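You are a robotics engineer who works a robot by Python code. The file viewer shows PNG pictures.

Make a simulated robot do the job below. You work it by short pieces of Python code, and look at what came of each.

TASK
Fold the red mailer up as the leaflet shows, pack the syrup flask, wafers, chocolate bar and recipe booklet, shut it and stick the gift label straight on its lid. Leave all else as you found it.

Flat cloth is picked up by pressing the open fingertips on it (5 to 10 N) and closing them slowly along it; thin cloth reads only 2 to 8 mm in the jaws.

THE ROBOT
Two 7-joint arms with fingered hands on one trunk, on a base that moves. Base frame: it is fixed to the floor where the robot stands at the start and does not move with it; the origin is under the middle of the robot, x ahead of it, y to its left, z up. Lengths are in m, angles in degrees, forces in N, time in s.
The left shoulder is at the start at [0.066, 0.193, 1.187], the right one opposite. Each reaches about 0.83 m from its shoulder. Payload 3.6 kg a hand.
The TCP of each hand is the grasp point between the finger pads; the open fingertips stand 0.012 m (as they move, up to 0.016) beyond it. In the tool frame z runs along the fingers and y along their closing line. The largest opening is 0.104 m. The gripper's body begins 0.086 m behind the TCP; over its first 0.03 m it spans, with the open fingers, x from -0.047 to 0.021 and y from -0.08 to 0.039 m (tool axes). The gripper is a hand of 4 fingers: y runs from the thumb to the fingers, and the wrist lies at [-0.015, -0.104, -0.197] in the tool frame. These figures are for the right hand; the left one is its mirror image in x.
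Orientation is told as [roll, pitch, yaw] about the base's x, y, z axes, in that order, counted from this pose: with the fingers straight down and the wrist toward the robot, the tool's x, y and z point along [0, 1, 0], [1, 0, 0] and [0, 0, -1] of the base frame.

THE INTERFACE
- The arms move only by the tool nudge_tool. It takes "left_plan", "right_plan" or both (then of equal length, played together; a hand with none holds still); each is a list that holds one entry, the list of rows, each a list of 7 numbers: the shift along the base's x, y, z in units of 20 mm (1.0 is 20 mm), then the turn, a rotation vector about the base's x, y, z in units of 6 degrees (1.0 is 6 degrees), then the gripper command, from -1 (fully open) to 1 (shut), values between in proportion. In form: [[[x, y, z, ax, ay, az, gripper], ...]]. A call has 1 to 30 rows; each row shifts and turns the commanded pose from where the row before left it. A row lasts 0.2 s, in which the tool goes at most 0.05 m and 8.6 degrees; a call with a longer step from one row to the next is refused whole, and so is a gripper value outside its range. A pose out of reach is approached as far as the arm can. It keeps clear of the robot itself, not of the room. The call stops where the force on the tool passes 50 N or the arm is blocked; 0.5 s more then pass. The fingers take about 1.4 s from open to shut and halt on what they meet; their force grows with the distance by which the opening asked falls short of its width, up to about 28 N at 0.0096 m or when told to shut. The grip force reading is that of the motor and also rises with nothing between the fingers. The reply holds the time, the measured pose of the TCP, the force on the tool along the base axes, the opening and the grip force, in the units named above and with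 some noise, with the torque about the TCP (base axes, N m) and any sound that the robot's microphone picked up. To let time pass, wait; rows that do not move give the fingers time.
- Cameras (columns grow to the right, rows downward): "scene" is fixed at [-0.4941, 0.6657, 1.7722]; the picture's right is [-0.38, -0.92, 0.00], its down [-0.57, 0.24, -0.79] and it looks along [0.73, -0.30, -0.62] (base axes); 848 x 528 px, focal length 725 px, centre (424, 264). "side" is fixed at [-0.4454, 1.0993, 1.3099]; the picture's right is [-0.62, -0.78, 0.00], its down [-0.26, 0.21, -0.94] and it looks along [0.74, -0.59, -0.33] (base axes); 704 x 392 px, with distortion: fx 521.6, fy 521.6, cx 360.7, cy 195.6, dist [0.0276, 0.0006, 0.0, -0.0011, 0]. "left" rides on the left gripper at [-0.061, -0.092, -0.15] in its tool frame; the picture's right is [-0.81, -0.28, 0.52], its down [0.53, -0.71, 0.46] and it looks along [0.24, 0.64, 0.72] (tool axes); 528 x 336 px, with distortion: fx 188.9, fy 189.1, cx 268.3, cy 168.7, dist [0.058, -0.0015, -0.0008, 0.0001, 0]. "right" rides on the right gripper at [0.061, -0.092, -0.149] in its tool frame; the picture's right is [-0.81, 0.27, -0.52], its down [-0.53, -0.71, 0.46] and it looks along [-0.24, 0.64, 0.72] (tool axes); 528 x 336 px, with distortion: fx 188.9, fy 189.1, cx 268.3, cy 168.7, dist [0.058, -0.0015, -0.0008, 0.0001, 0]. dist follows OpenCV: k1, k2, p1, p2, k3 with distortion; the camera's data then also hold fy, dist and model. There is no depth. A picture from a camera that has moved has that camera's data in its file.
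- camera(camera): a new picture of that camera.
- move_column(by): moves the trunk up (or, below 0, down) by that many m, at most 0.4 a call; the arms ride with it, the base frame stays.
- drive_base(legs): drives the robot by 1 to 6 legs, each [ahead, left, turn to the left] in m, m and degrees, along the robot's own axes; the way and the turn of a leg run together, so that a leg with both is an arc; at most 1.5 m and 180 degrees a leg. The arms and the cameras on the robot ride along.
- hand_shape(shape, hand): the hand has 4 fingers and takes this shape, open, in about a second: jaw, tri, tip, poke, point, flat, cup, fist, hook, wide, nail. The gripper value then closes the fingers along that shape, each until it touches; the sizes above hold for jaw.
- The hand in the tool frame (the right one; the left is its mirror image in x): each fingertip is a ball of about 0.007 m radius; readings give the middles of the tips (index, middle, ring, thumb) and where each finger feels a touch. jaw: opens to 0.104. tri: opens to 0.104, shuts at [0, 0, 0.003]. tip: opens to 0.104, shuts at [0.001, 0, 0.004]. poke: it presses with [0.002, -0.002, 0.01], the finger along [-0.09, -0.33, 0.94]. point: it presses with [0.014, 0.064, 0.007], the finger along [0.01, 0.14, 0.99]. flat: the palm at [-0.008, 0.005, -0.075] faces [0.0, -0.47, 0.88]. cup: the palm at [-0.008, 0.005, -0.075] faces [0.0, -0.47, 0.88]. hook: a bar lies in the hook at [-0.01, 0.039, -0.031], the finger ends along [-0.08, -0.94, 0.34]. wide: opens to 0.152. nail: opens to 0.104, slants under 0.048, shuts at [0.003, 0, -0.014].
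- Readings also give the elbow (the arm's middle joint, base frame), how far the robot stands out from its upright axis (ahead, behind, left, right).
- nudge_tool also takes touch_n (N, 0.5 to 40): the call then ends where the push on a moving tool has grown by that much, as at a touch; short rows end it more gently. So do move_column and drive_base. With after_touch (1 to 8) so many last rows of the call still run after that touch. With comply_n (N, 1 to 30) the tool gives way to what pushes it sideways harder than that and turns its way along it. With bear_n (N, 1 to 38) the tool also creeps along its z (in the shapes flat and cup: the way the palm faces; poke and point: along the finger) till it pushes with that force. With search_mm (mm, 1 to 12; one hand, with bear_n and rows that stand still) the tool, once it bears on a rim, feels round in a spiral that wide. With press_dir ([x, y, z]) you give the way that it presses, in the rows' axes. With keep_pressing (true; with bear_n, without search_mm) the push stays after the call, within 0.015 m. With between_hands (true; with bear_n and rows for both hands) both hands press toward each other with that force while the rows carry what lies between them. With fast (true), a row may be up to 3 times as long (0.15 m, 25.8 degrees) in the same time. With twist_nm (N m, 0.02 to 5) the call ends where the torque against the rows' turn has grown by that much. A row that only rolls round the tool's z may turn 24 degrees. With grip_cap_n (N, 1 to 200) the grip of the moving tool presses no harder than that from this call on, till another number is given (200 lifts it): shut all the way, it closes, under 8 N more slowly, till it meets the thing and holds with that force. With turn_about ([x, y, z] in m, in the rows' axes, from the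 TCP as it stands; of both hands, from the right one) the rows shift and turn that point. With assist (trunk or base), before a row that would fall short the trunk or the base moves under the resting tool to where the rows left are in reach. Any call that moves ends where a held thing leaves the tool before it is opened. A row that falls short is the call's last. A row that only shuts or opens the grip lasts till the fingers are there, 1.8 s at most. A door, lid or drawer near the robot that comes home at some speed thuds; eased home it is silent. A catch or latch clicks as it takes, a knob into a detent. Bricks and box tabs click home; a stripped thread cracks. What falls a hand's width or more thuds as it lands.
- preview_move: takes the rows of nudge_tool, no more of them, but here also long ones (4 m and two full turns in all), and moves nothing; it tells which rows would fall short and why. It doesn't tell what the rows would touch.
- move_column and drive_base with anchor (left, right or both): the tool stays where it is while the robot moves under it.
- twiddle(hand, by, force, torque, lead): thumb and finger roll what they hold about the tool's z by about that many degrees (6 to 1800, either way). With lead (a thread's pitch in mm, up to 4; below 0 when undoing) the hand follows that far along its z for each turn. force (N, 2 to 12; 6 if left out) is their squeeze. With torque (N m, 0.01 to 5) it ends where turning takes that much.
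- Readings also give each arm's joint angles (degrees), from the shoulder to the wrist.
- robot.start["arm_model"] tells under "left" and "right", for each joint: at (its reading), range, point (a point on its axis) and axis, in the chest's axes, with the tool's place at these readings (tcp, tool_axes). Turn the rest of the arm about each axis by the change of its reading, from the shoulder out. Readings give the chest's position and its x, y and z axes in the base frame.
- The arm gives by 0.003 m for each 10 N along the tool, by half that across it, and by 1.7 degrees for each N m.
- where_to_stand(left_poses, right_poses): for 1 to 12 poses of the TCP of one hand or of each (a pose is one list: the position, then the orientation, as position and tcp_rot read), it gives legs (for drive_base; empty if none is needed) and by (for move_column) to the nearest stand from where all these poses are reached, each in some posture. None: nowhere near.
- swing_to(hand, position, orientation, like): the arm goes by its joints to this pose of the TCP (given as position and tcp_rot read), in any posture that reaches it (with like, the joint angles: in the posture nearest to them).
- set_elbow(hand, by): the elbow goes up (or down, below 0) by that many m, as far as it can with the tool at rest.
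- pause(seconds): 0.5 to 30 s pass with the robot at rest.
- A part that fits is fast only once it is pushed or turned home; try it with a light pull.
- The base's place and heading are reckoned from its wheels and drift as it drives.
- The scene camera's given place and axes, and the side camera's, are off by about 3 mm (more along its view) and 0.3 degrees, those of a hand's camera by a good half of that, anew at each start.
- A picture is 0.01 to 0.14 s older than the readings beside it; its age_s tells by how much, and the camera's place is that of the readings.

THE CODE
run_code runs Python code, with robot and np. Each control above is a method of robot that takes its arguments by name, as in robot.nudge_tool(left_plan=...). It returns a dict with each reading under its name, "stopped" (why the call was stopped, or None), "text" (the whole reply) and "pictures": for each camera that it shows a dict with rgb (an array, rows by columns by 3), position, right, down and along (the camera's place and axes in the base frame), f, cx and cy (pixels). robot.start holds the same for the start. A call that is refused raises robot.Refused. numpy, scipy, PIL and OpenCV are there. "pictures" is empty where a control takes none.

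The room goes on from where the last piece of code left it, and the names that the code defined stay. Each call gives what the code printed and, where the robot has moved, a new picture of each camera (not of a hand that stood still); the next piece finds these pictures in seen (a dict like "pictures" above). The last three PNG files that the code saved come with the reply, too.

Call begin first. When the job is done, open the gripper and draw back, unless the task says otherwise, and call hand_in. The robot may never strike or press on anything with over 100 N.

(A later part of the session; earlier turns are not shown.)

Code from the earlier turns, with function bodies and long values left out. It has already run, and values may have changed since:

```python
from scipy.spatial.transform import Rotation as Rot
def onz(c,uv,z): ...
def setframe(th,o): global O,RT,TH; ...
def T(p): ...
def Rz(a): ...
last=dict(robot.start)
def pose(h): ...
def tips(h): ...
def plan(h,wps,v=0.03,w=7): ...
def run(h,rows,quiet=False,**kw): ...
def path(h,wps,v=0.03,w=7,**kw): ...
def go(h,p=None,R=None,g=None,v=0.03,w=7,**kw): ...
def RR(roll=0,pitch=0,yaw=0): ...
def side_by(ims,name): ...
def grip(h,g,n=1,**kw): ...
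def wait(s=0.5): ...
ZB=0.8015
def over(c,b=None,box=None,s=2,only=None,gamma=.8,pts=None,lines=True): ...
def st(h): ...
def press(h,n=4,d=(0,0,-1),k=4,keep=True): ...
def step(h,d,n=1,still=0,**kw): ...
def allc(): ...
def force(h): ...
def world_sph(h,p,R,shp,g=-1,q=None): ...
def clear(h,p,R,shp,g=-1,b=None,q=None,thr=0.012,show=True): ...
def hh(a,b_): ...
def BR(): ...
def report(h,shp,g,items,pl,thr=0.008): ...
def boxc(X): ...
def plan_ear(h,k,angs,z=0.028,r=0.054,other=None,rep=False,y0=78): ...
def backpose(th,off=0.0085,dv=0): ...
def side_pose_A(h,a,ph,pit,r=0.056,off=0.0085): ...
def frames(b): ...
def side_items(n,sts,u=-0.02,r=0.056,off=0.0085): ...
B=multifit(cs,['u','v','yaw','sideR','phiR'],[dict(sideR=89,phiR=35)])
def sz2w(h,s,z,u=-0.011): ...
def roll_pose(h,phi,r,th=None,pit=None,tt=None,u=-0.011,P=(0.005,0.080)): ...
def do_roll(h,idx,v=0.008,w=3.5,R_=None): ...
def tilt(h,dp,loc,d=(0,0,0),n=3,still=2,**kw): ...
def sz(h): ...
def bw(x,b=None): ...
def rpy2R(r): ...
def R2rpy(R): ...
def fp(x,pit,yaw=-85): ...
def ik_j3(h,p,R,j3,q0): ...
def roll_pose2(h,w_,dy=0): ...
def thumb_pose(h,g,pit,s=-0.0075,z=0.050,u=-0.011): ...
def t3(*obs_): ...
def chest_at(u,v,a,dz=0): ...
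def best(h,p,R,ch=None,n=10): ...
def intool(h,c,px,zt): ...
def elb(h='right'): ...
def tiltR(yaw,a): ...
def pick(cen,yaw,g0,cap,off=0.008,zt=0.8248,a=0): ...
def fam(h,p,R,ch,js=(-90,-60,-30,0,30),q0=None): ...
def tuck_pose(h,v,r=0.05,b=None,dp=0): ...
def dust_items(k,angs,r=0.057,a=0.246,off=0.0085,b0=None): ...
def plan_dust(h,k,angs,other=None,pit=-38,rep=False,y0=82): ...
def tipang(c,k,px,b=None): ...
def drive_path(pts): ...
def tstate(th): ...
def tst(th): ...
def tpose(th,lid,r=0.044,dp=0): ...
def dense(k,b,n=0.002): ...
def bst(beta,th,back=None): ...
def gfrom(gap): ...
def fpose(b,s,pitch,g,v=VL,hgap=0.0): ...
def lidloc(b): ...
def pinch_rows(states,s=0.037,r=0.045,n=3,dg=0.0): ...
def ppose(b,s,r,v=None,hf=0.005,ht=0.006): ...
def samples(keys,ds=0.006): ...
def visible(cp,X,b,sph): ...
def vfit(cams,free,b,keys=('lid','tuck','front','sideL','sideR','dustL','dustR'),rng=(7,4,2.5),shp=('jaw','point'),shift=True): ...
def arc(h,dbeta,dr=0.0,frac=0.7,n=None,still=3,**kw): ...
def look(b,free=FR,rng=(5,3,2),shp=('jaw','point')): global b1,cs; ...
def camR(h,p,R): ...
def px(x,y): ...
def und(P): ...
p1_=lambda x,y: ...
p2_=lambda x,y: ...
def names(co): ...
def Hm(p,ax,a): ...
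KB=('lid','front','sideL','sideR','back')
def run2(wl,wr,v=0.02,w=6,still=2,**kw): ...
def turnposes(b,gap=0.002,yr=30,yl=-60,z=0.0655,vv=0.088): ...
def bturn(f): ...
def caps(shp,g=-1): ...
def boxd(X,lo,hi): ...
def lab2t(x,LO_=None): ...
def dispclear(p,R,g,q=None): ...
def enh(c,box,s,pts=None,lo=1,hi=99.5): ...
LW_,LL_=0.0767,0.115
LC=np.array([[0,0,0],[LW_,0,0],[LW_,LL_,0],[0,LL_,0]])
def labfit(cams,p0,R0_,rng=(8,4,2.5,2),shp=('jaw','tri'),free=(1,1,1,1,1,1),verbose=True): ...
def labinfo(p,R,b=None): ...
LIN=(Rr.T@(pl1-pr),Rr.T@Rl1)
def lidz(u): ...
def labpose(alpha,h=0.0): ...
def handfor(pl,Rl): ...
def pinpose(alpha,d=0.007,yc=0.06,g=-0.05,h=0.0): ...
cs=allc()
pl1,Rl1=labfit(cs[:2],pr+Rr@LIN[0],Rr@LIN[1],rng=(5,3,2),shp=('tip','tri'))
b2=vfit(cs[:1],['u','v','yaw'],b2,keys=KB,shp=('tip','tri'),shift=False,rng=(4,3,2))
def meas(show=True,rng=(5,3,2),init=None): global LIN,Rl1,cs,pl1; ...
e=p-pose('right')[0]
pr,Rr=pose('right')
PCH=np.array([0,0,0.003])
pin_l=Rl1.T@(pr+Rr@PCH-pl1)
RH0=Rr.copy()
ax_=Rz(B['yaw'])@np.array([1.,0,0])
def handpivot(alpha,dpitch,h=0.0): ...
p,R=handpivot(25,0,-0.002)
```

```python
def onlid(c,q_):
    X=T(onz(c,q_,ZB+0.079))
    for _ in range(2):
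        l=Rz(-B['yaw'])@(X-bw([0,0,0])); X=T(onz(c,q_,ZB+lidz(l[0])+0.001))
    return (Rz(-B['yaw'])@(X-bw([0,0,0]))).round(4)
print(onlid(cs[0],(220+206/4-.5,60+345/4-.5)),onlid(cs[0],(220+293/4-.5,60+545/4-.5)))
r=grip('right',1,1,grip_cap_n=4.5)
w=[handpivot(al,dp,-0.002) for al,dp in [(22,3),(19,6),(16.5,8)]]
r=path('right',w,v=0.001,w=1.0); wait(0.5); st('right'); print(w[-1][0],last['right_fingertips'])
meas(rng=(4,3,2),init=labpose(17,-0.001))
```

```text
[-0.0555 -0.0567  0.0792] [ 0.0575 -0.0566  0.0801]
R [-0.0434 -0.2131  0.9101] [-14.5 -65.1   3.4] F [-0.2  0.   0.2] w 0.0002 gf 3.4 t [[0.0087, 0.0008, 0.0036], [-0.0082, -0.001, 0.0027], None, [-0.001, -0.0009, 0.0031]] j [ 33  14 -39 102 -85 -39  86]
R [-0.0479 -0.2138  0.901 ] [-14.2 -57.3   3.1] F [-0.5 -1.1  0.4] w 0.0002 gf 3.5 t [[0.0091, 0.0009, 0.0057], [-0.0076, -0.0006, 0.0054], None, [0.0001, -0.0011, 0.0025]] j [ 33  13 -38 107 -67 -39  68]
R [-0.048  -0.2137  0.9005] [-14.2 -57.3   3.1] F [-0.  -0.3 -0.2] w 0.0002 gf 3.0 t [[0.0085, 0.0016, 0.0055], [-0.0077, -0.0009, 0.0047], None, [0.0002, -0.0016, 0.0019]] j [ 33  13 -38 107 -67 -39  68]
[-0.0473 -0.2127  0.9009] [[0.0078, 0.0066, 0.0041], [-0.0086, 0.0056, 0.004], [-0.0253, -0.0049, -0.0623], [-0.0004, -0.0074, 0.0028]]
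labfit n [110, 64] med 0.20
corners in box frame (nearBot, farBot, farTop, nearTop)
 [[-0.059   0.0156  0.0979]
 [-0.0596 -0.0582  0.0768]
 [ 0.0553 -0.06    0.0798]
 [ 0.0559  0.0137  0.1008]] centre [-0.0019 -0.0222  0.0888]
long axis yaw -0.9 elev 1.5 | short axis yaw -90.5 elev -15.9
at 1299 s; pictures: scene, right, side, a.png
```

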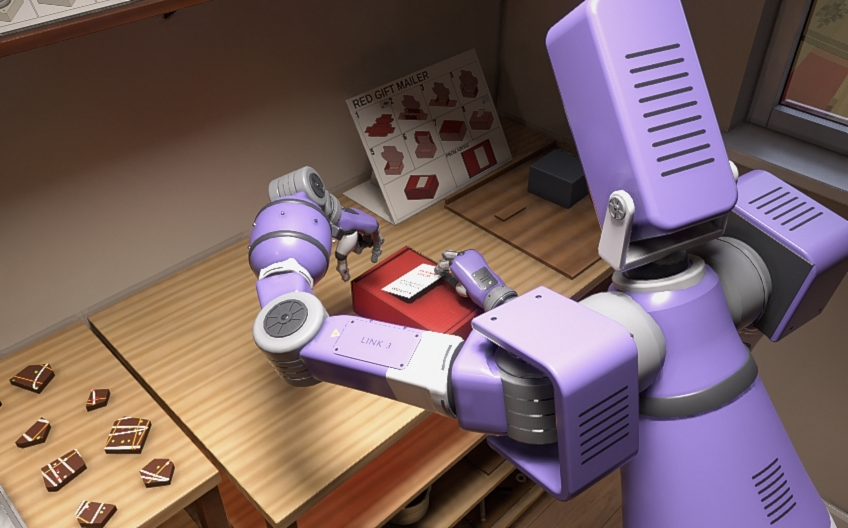

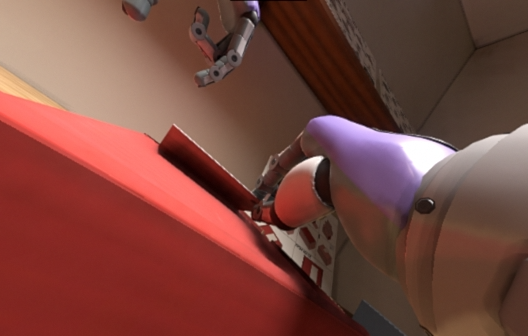

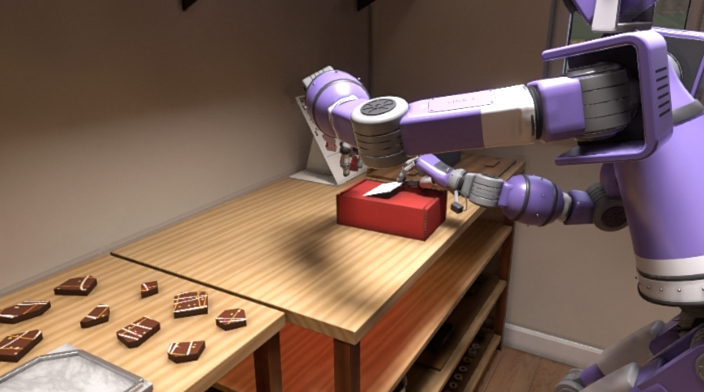

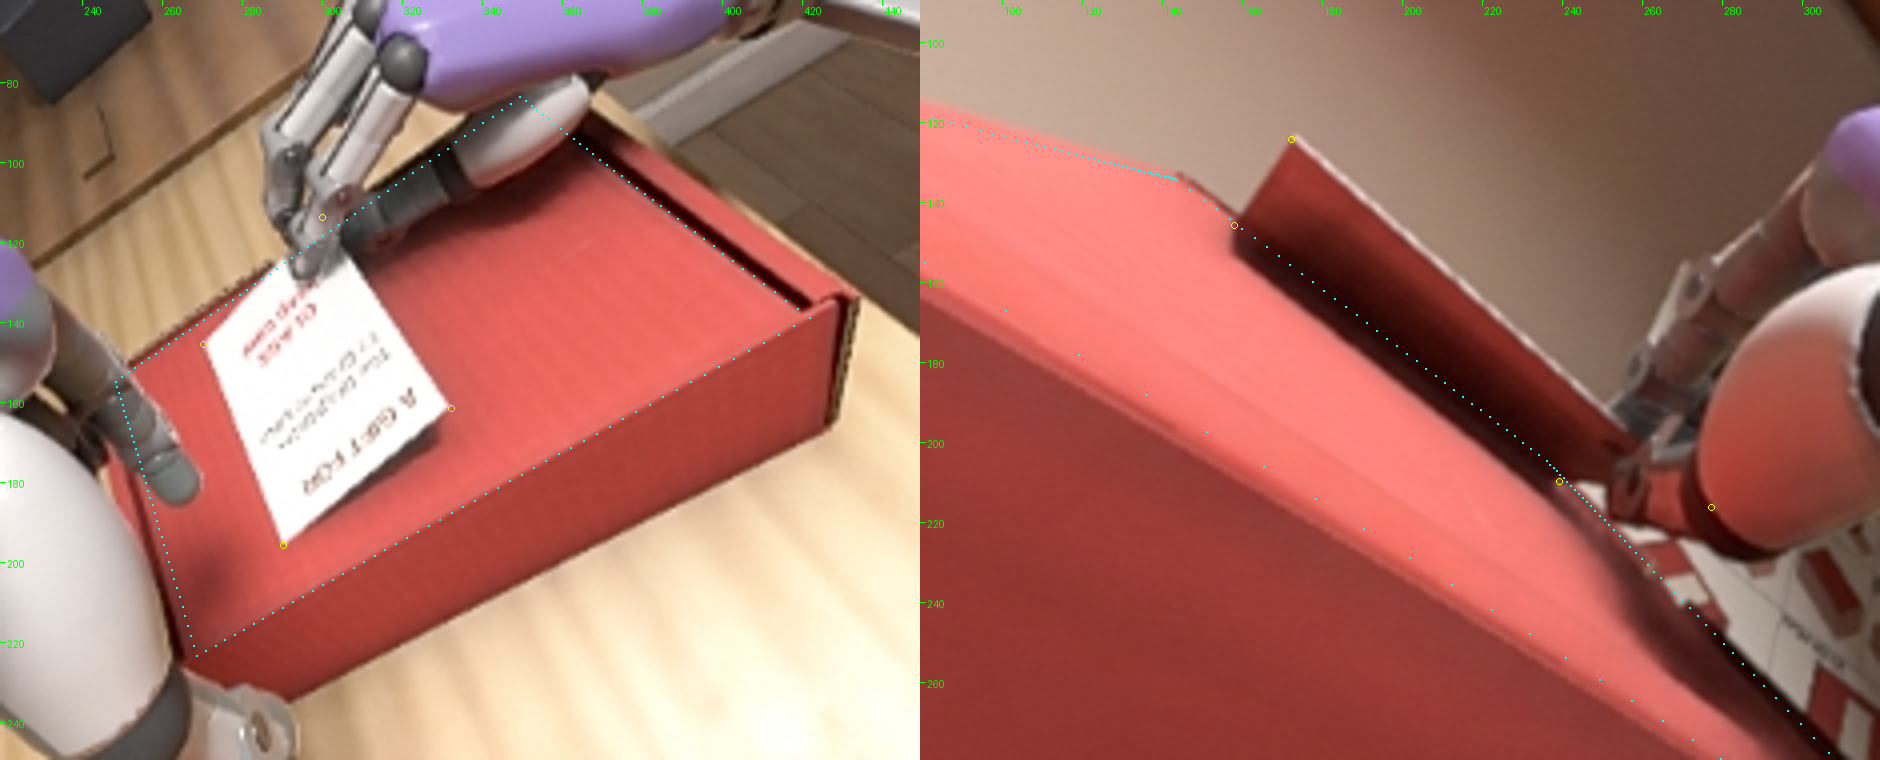

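```python
pr,Rr=pose('right'); c_=pr+Rr@PCH
Rn=Rz(0.8)@Rot.from_rotvec(ax_*np.radians(2.0)).as_matrix()@Rr; cn=c_+Rz(B['yaw'])@np.array([0.0025,0.0012,-0.003])
r=go('right',cn-Rn@PCH,Rn,v=0.001,w=0.7); wait(0.5); st('right'); print(cn-Rn@PCH)
meas(rng=(4,3,2),init=labpose(13.5,-0.001))
print('thumb over lid',(tips('right')[3][2]-0.007-ZB-lidz(-0.045)).round(4))
```

```text
R [-0.0487 -0.2109  0.8979] [-14.2 -55.    3.7] F [-0.3 -0.6  0.9] w 0.0002 gf 3.5 t [[0.009, 0.0013, 0.0064], [-0.0077, -0.001, 0.0061], None, [-0.0002, -0.0027, -0.0009]] j [ 33  14 -38 108 -62 -40  64]
R [-0.0487 -0.2109  0.8976] [-14.2 -55.1   3.6] F [ 0.  -0.2 -0.1] w 0.0002 gf 2.9 t [[0.0088, 0.003, 0.0053], [-0.0079, -0.0017, 0.0059], None, [-0.001, -0.0032, -0.0008]] j [ 33  14 -38 108 -62 -40  63]
[-0.0493 -0.2113  0.8976]
labfit n [112, 65] med 0.24
corners in box frame (nearBot, farBot, farTop, nearTop)
 [[-0.0544  0.018   0.0944]
 [-0.0571 -0.0567  0.0771]
 [ 0.0577 -0.0617  0.0806]
 [ 0.0604  0.013   0.0979]] centre [ 0.0017 -0.0219  0.0875]
long axis yaw -2.5 elev 1.7 | short axis yaw -92.1 elev -13.0
thumb over lid 0.0029
at 1300 s; pictures: scene, side, a.png
```

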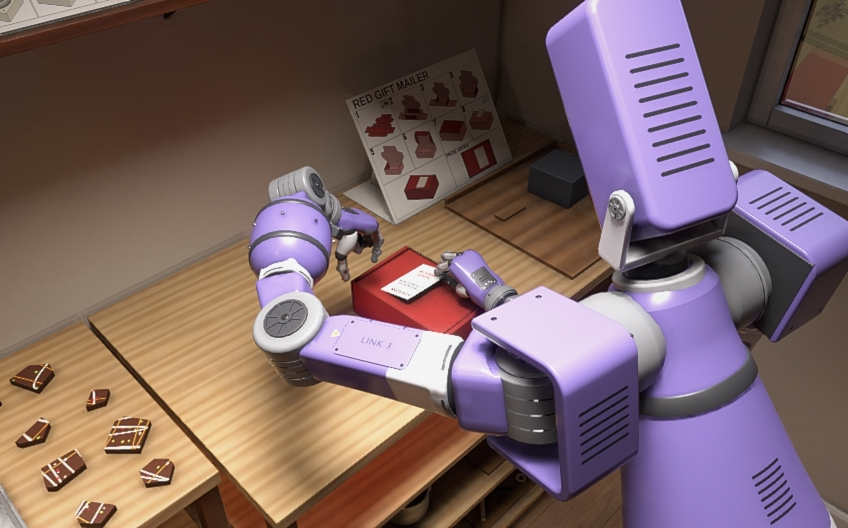

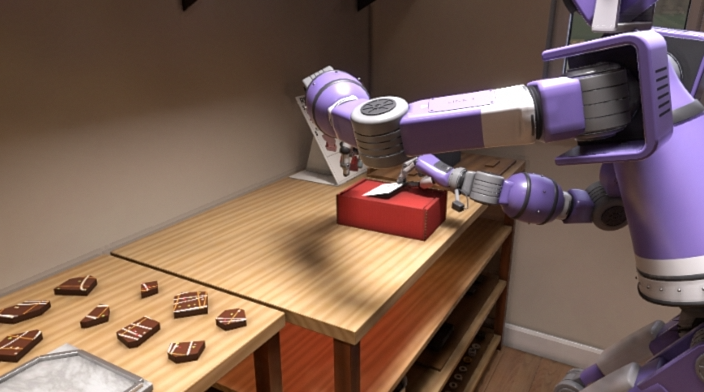

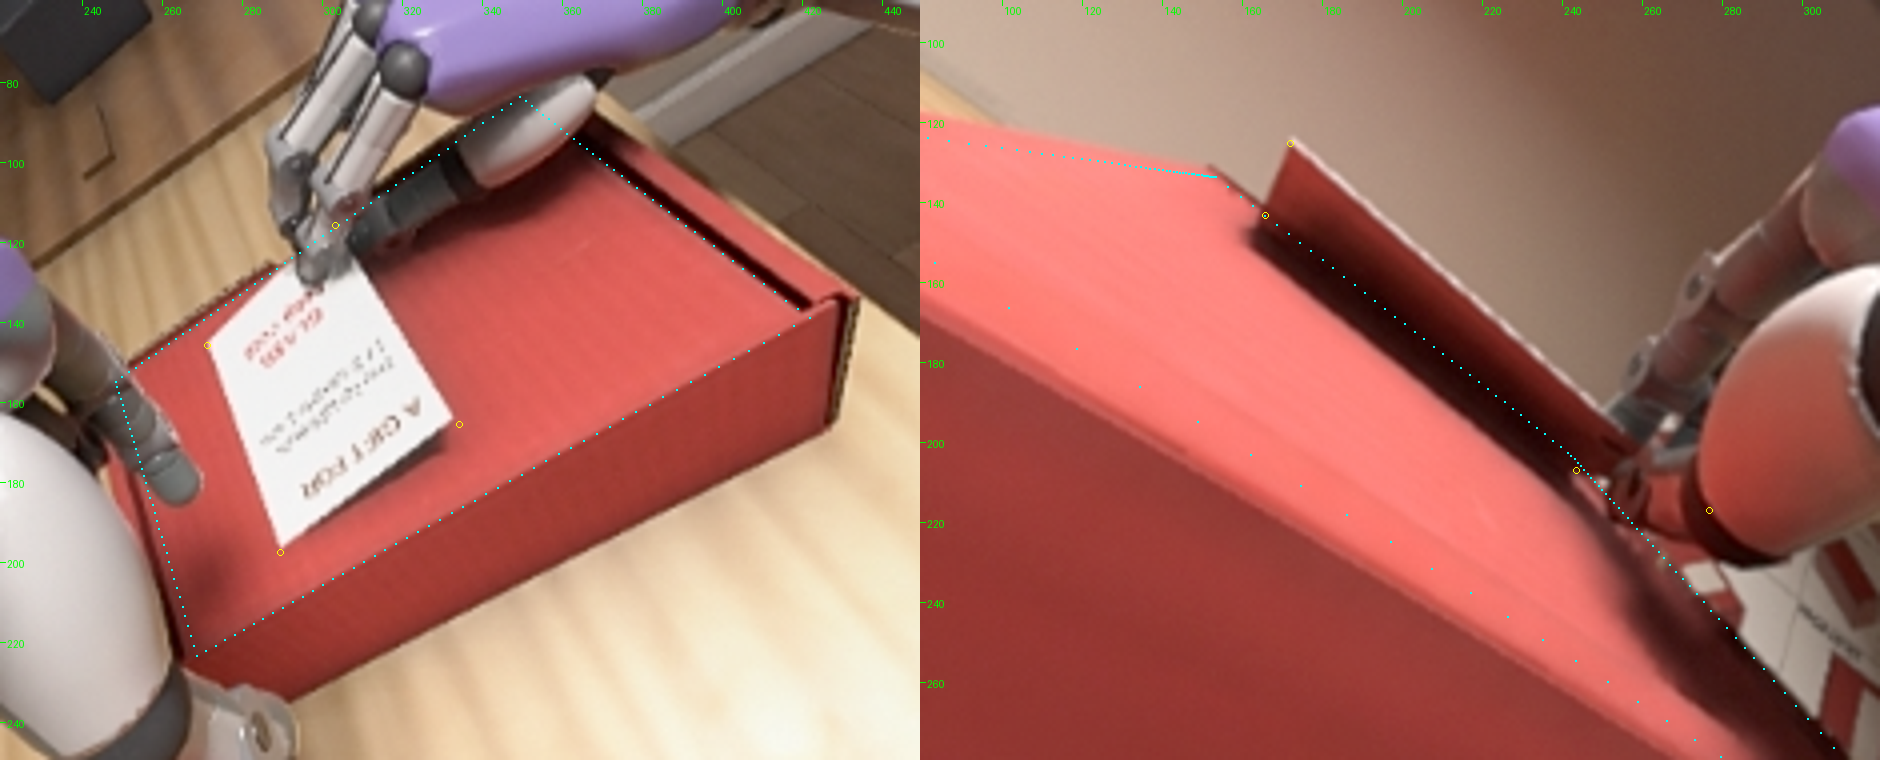

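```python
def swivel(dyaw,droll=0.0,d=(0,0,0)):
    pr,Rr=pose('right'); cf=pl1+Rl1@LC[1]; Q=Rz(dyaw)@Rot.from_rotvec(Rz(B['yaw'])@np.array([0,1.,0])*np.radians(droll)).as_matrix()
    pn=cf+Q@(pr-cf)+Rz(B['yaw'])@np.array(d,float); r=go('right',pn,Q@Rr,v=0.001,w=0.7); wait(0.5); print('want',pn.round(4)); st('right')
swivel(2.6,0.8)
meas(rng=(4,3,2),init=labpose(13,-0.001))
```

```text
R [-0.0494 -0.2135  0.8971] [-15.8 -54.7   7.6] F [-0.1 -0.4  0. ] w 0.0002 gf 3.5 t [[0.0106, 0.001, 0.0062], [-0.0083, -0.0014, 0.0047], None, [-0.0009, -0.0023, -0.0011]] j [ 34  17 -39 108 -60 -39  64]
want [-0.0492 -0.2136  0.8974]
R [-0.0495 -0.2136  0.897 ] [-15.8 -54.7   7.6] F [0.4 0.1 0.8] w 0.0002 gf 2.7 t [[0.0095, 0.0007, 0.0061], [-0.0085, -0.001, 0.0051], None, [-0.0005, -0.0033, -0.0007]] j [ 34  17 -39 108 -60 -39  64]
labfit n [110, 62] med 0.21
corners in box frame (nearBot, farBot, farTop, nearTop)
 [[-0.0571  0.0183  0.0935]
 [-0.0573 -0.0564  0.0762]
 [ 0.0576 -0.0574  0.079 ]
 [ 0.0578  0.0173  0.0962]] centre [ 0.0003 -0.0195  0.0862]
long axis yaw -0.5 elev 1.4 | short axis yaw -90.2 elev -13.0
at 1302 s; pictures: scene, right, side, a.png
```

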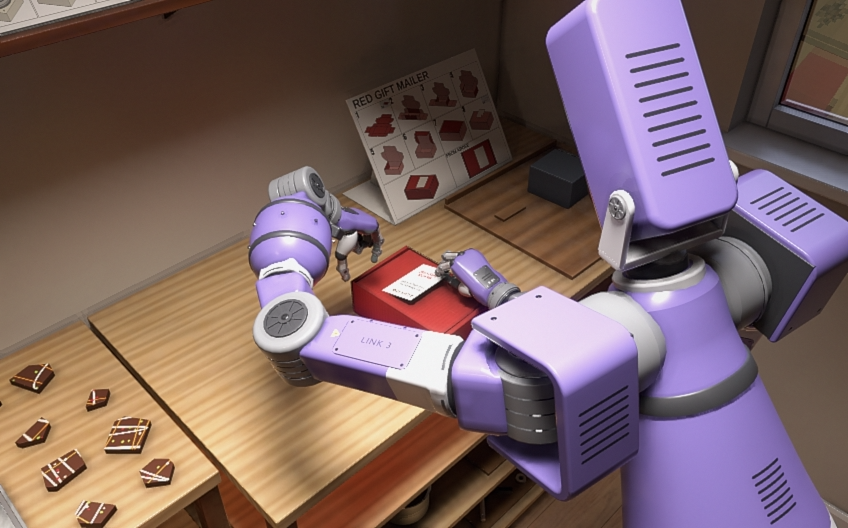

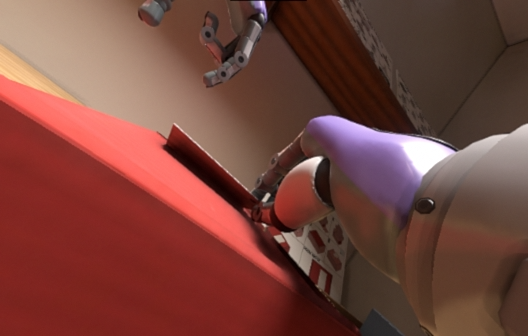

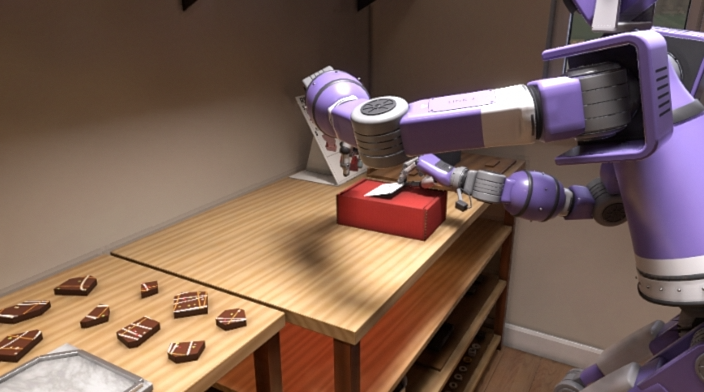

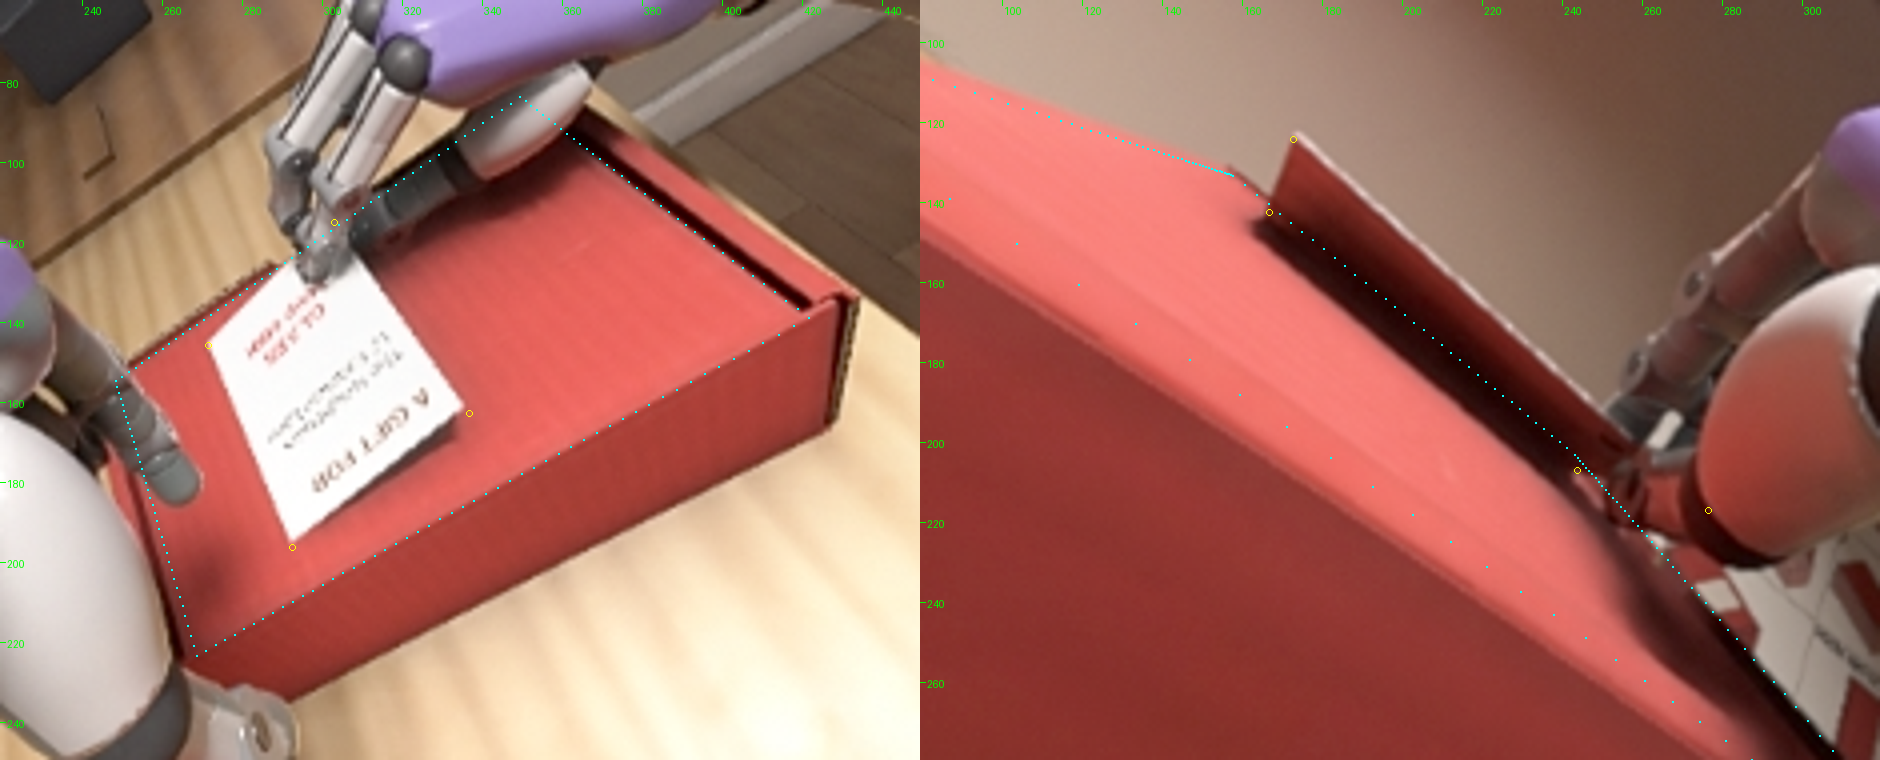

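```python
print(last['left_fingertips'])
RL=Rz(B['yaw']-180)@RR(0,0,0); c_=pl1+Rl1@np.array([LW_-0.007,0.062,0.0]); c_[2]=ZB+lidz(0)+0.001+0.0016+0.0072
pL=c_-RL@np.array([0,0,0.003]); print(pL)
print(hh(world_sph('left',pL,RL,'tip',-0.05),world_sph('right',*pose('right'),'tri',0.8)))
w=[(pL+[0,0.03,0.04],RL),(pL+[0,0,0.025],RL),(pL+[0,0,0.008],RL)]
t=robot.preview_move(left_plan=[plan('left',w+[(pL,RL)],v=0.03,w=7)])['text']; print(t)
if 'every row' in t:
    r=path('left',w[:2],v=0.012); r=go('left',*w[2],v=0.005); wait(0.5); st('left')
    print(((tips('left')-pl1)@Rl1).round(4))
    cs=allc(); side_by([over(cs[0],B,s=4,box=(200,110,430,300),lines=False,pts=pl1+LC@Rl1.T),over(cs[1],B,s=4,box=(80,70,320,260),lines=False)],'a.png')
```

```text
[[0.0, 0.0342, 0.0042], [0.0088, -0.0039, -0.0472], [0.0249, -0.0082, -0.0548], [0.0005, -0.0357, 0.0028]]
[ 0.0078 -0.1622  0.8929]
(np.float64(0.033), array([-0.001 ,  0.0372, -0.01  ]), array([0.009 , 0.0122, 0.004 ]))
every row is in reach
left fingertips at the last pose, as now bent (base frame): [[0.533, 0.25, 0.888], [0.526, 0.289, 0.939], [0.539, 0.299, 0.947], [0.504, 0.313, 0.889]]
L [ 0.0085 -0.1629  0.9172] [  0.    0.1 -87.3] F [ 0.3 -1.1  0.6] w 0.0529 gf 0.0 t  j [101  20 -72  61  96 -65 -44]
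L [ 0.0076 -0.1628  0.9014] [  0.1   0.  -87.3] F [0.2 0.5 0.7] w 0.0529 gf 0.1 t  j [ 99  20 -72  60  95 -64 -45]
L [ 0.0075 -0.163   0.9015] [  0.    0.  -87.3] F [ 0.5 -0.3 -0.2] w 0.0529 gf 0.0 t  j [ 99  20 -72  60  95 -64 -45]
[[0.0656 0.0275 0.0168]
 [0.0627 0.0669 0.068 ]
 [0.0767 0.0714 0.0789]
 [0.0659 0.0974 0.0166]]
at 1306 s; pictures: scene, left, side, a.png
```

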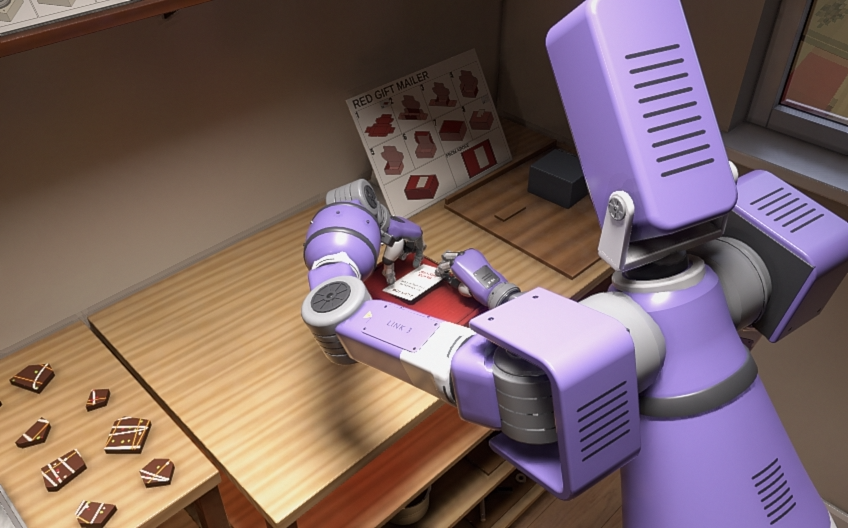

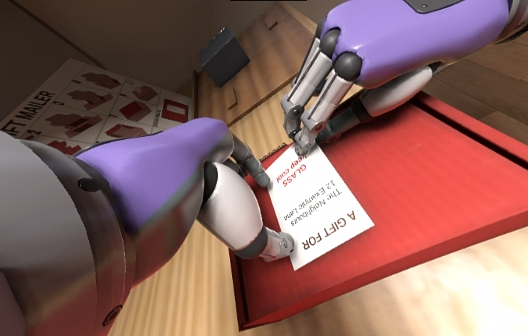

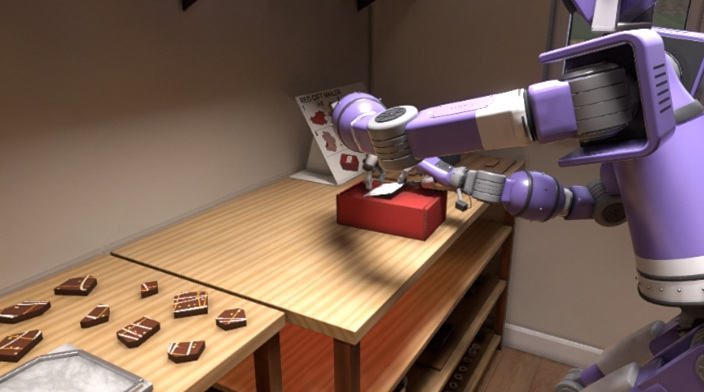

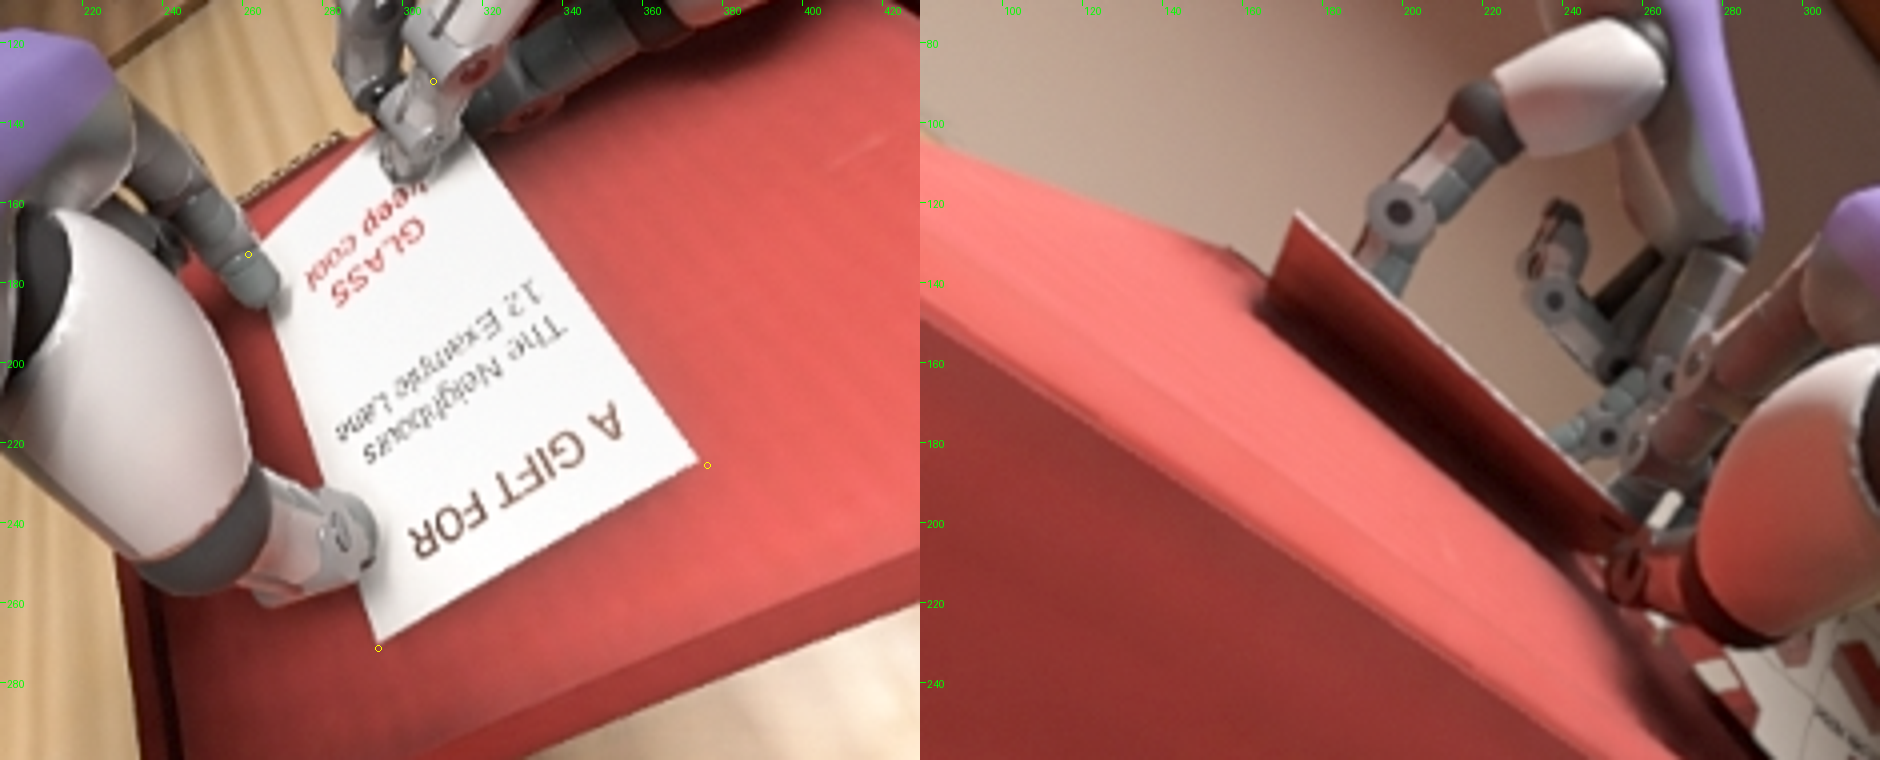

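```python
r=step('left',[0.0012,0,-0.006],n=4,still=2)
for i in range(8):
    r=step('left',[0,0,-0.001],n=1,still=3)
    t_=last.get('left_touch') or [None]*4
    if force('left')[2]>2.2 or (t_[0] is not None and t_[3] is not None and force('left')[2]>1.2): break
st('right')
meas(rng=(4,3,2),init=(pl1,Rl1),show=False)
side_by([over(cs[0],B,s=4,box=(200,110,430,300),lines=False,pts=pl1+LC@Rl1.T),over(cs[1],B,s=4,box=(80,70,320,260),lines=False)],'a.png')
```

```text
L [ 0.0097 -0.1625  0.8947] [ -0.1   0.  -86.8] F [ 0.  -0.5  0.5] w 0.0529 gf 0.1 t [None, None, None, [-0.0038, -0.039, 0.0116]] j [ 99  19 -72  59  95 -63 -46]
L [ 0.0096 -0.1625  0.8944] [ -0.1   0.1 -86.8] F [-0.  -0.5  1.6] w 0.0529 gf 0.0 t [None, None, None, [-0.0036, -0.0394, 0.0117]] j [ 99  19 -72  59  95 -63 -46]
L [ 0.0096 -0.1627  0.8942] [  0.    0.2 -86.6] F [ 0.4 -0.1  4.6] w 0.0532 gf 0.2 t [None, None, None, [-0.0053, -0.0404, 0.0107]] j [ 99  19 -72  59  95 -63 -46]
R [-0.0497 -0.2136  0.8969] [-15.8 -54.7   7.6] F [-0.  -0.2  0.1] w 0.0002 gf 3.3 t [[0.0101, 0.0009, 0.006], [-0.0073, -0.0011, 0.0061], None, [-0.0013, -0.0042, -0.0013]] j [ 34  17 -39 109 -60 -39  63]
labfit n [86, 61] med 0.20
corners in box frame (nearBot, farBot, farTop, nearTop)
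 [[-0.0574  0.0154  0.0928]
 [-0.0571 -0.0591  0.0749]
 [ 0.0579 -0.0594  0.0778]
 [ 0.0576  0.0151  0.0957]] centre [ 0.0003 -0.022   0.0853]
long axis yaw -0.1 elev 1.4 | short axis yaw -89.8 elev -13.5
at 1309 s; pictures: scene, left, side, a.png
```

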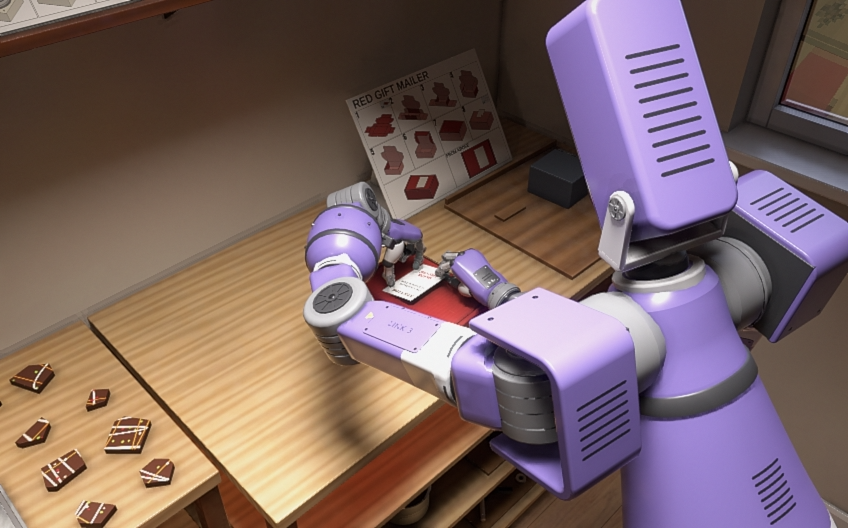

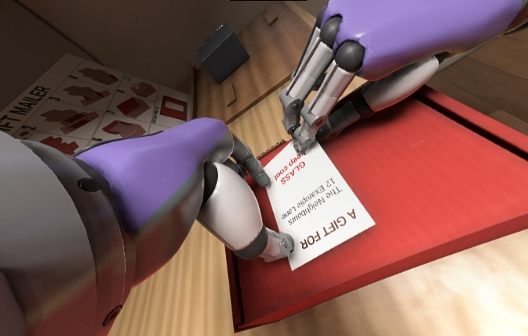

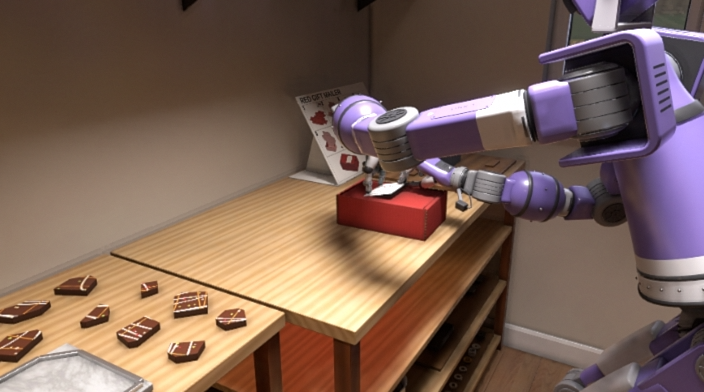

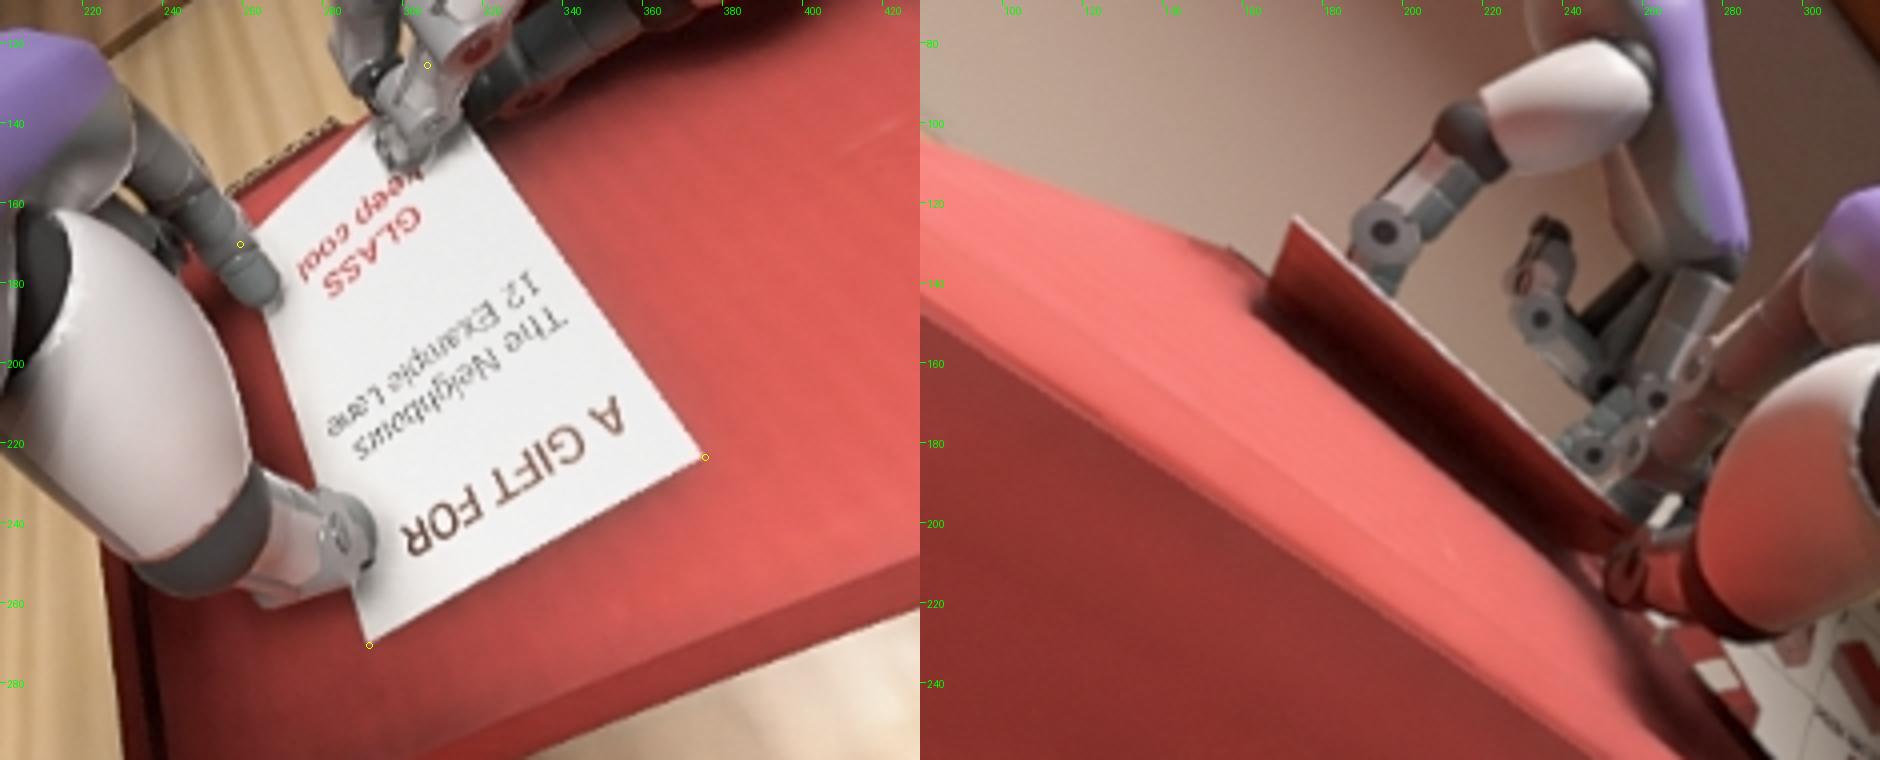

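```python
for i in range(5):
    r=tilt('left',0.8,[-0.005,-0.040,0.011],d=(0,0,0.0003 if force('left')[2]>3.5 else 0),n=1,still=3)
    t_=last.get('left_touch') or [None]*4
    if t_[0] is not None: break
wait(0.5); st('left'); st('right')
meas(rng=(4,3,2),init=(pl1,Rl1),show=False)
side_by([over(cs[0],B,s=4,box=(200,110,430,300),lines=False,pts=pl1+LC@Rl1.T),over(cs[1],B,s=4,box=(80,70,320,260),lines=False)],'a.png')
```

```text
L [ 0.0105 -0.1632  0.8933] [ -0.3   0.8 -86.7] F [ 0.7 -0.3  4.3] w 0.0543 gf 0.0 t [None, None, None, [-0.004, -0.0402, 0.0102]] j [ 99  19 -72  58  95 -64 -46]
L [ 0.0108 -0.1631  0.8933] [ -0.2   1.6 -86.8] F [ 0.1 -0.4  3.2] w 0.0553 gf 0.1 t [None, None, None, [-0.0041, -0.0403, 0.0116]] j [ 99  18 -73  58  94 -64 -45]
L [ 0.011  -0.1628  0.8928] [ -0.1   2.1 -86.7] F [0.1 0.1 2.9] w 0.0548 gf 0.1 t [[-0.0028, 0.0366, 0.0119], None, None, None] j [100  18 -73  58  94 -64 -45]
L [ 0.011  -0.1628  0.8928] [ -0.1   2.1 -86.6] F [-0.5  0.2  3.3] w 0.0545 gf 0.1 t [[-0.003, 0.0371, 0.0113], None, None, None] j [100  18 -73  58  94 -64 -45]
R [-0.0497 -0.2136  0.897 ] [-15.8 -54.7   7.6] F [ 0.1 -0.1 -0.1] w 0.0002 gf 3.6 t [[0.0092, 0.0013, 0.0055], [-0.0078, -0.0025, 0.0067], None, [-0.0008, -0.0032, -0.0011]] j [ 34  17 -39 109 -60 -39  63]
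labfit n [87, 61] med 0.31
corners in box frame (nearBot, farBot, farTop, nearTop)
 [[-0.0584  0.0163  0.0934]
 [-0.0583 -0.0583  0.0755]
 [ 0.0567 -0.0587  0.0778]
 [ 0.0566  0.0159  0.0957]] centre [-0.0008 -0.0212  0.0856]
long axis yaw -0.2 elev 1.2 | short axis yaw -89.9 elev -13.5
at 1313 s; pictures: scene, side, a.png
```

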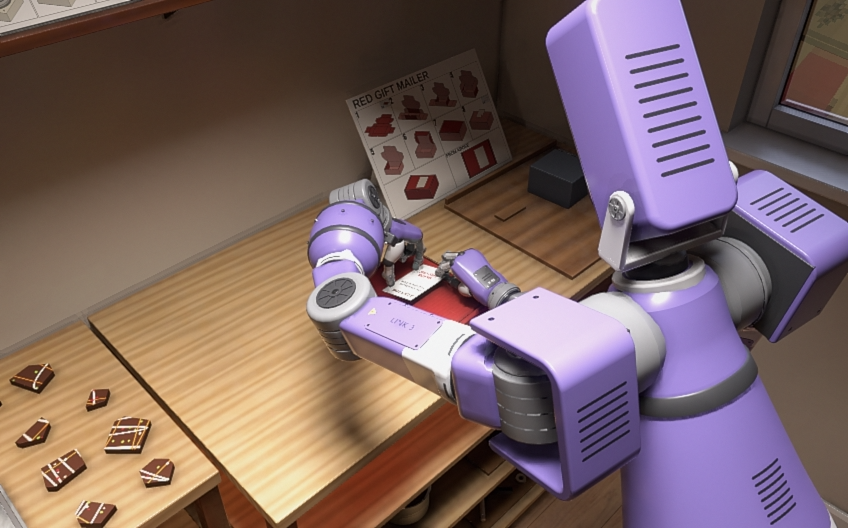

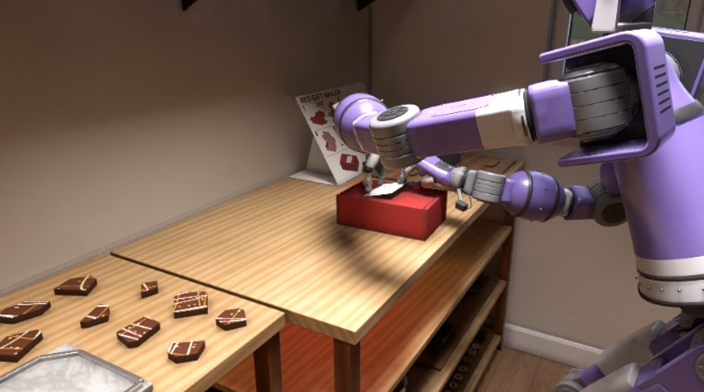

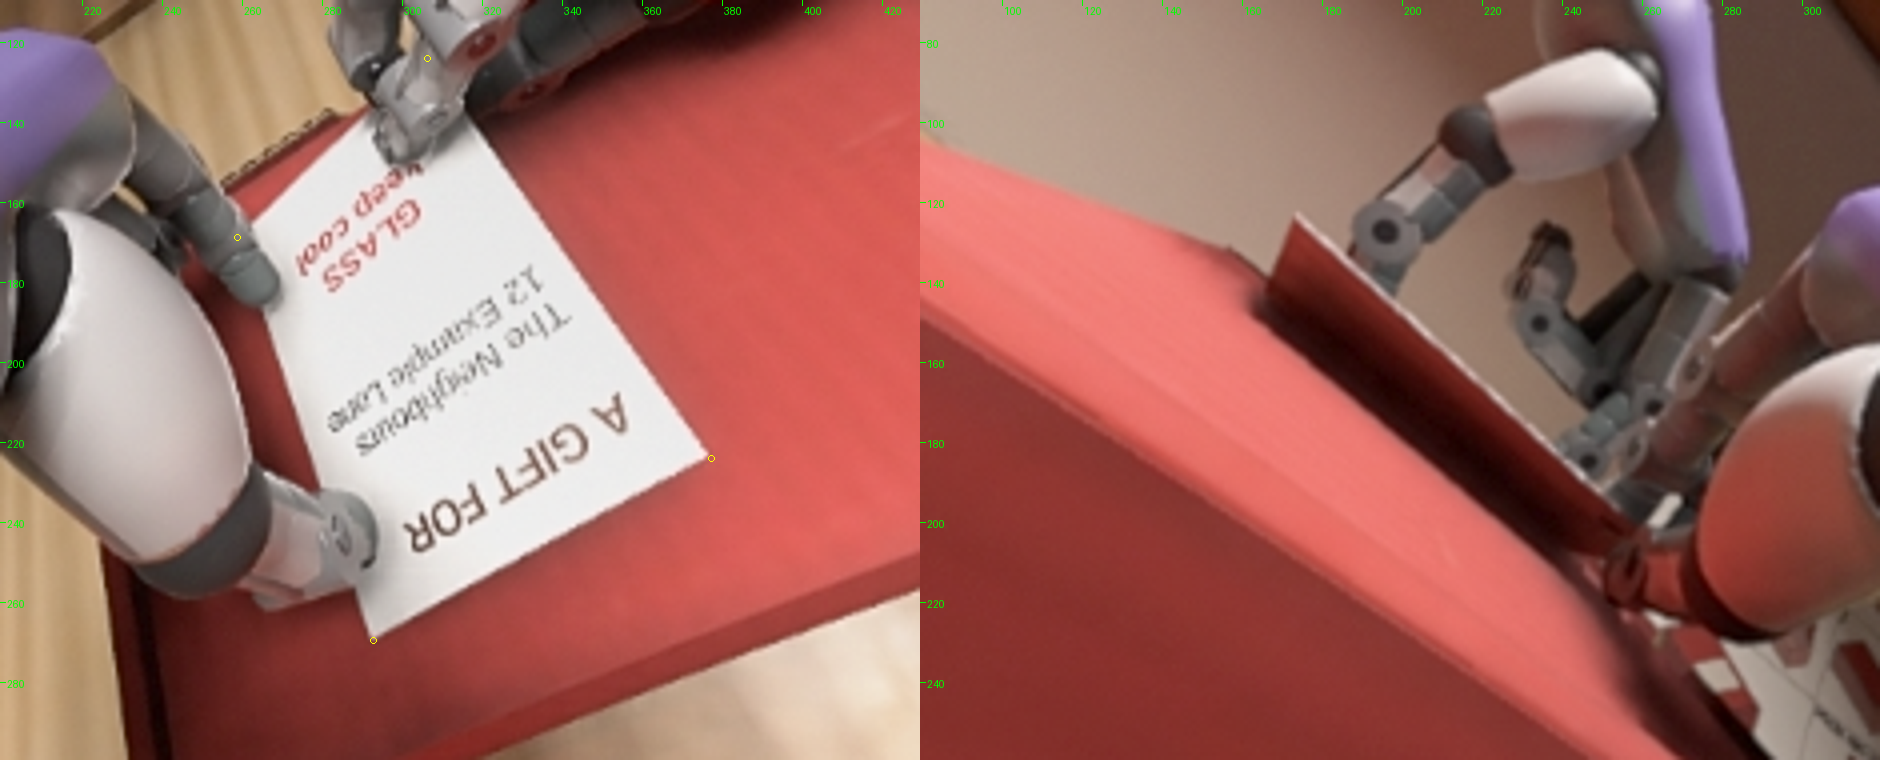

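```python
r=tilt('left',-0.3,[-0.003,0.037,0.011],n=1,still=1)
r=press('left',3,(0,0,-1),k=4,keep=True)
pr,Rr=pose('right'); d_=Rr[:,1]*0.0035; d_[:2]*=0.5
rows=[[*map(float,RT@d_/2/0.02),0,0,0,0.8]]*2+[[0,0,0,0,0,0,0.8]]*3
r=run('right',rows); st('left')
meas(rng=(4,3,2),init=(pl1,Rl1),show=False)
side_by([over(cs[0],B,s=4,box=(200,110,430,300),lines=False,pts=pl1+LC@Rl1.T),over(cs[1],B,s=4,box=(80,70,320,260),lines=False)],'a.png')
```

```text
L [ 0.011  -0.1628  0.8928] [ -0.1   2.1 -86.6] F [ 0.2 -0.1  3.2] w 0.0545 gf 0.0 t [[-0.0028, 0.0376, 0.0118], None, None, None] j [100  18 -73  58  94 -64 -45]
L [ 0.011  -0.1628  0.8928] [ -0.1   2.1 -86.6] F [-0.1 -0.1  3. ] w 0.0545 gf 0.1 t [[-0.0029, 0.0376, 0.0125], None, None, None] j [100  18 -73  58  94 -64 -45]
R [-0.0483 -0.2129  0.8995] [-15.9 -54.8   7.6] F [-0.1 -0.  -0.1] w 0.0135 gf 0.1 t  j [ 34  17 -39 109 -59 -39  62]
L [ 0.0096 -0.1627  0.8925] [ -0.    2.2 -86.6] F [0.5 0.1 2.3] w 0.0545 gf 0.0 t [[-0.0023, 0.0385, 0.012], None, None, None] j [100  18 -73  58  94 -64 -45]
labfit n [87, 60] med 0.30
corners in box frame (nearBot, farBot, farTop, nearTop)
 [[-0.0589  0.017   0.0912]
 [-0.0586 -0.058   0.075 ]
 [ 0.0564 -0.0581  0.0775]
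 [ 0.0561  0.0168  0.0937]] centre [-0.0013 -0.0206  0.0843]
long axis yaw -0.1 elev 1.2 | short axis yaw -89.8 elev -12.2
at 1316 s; pictures: scene, right, side, a.png
```

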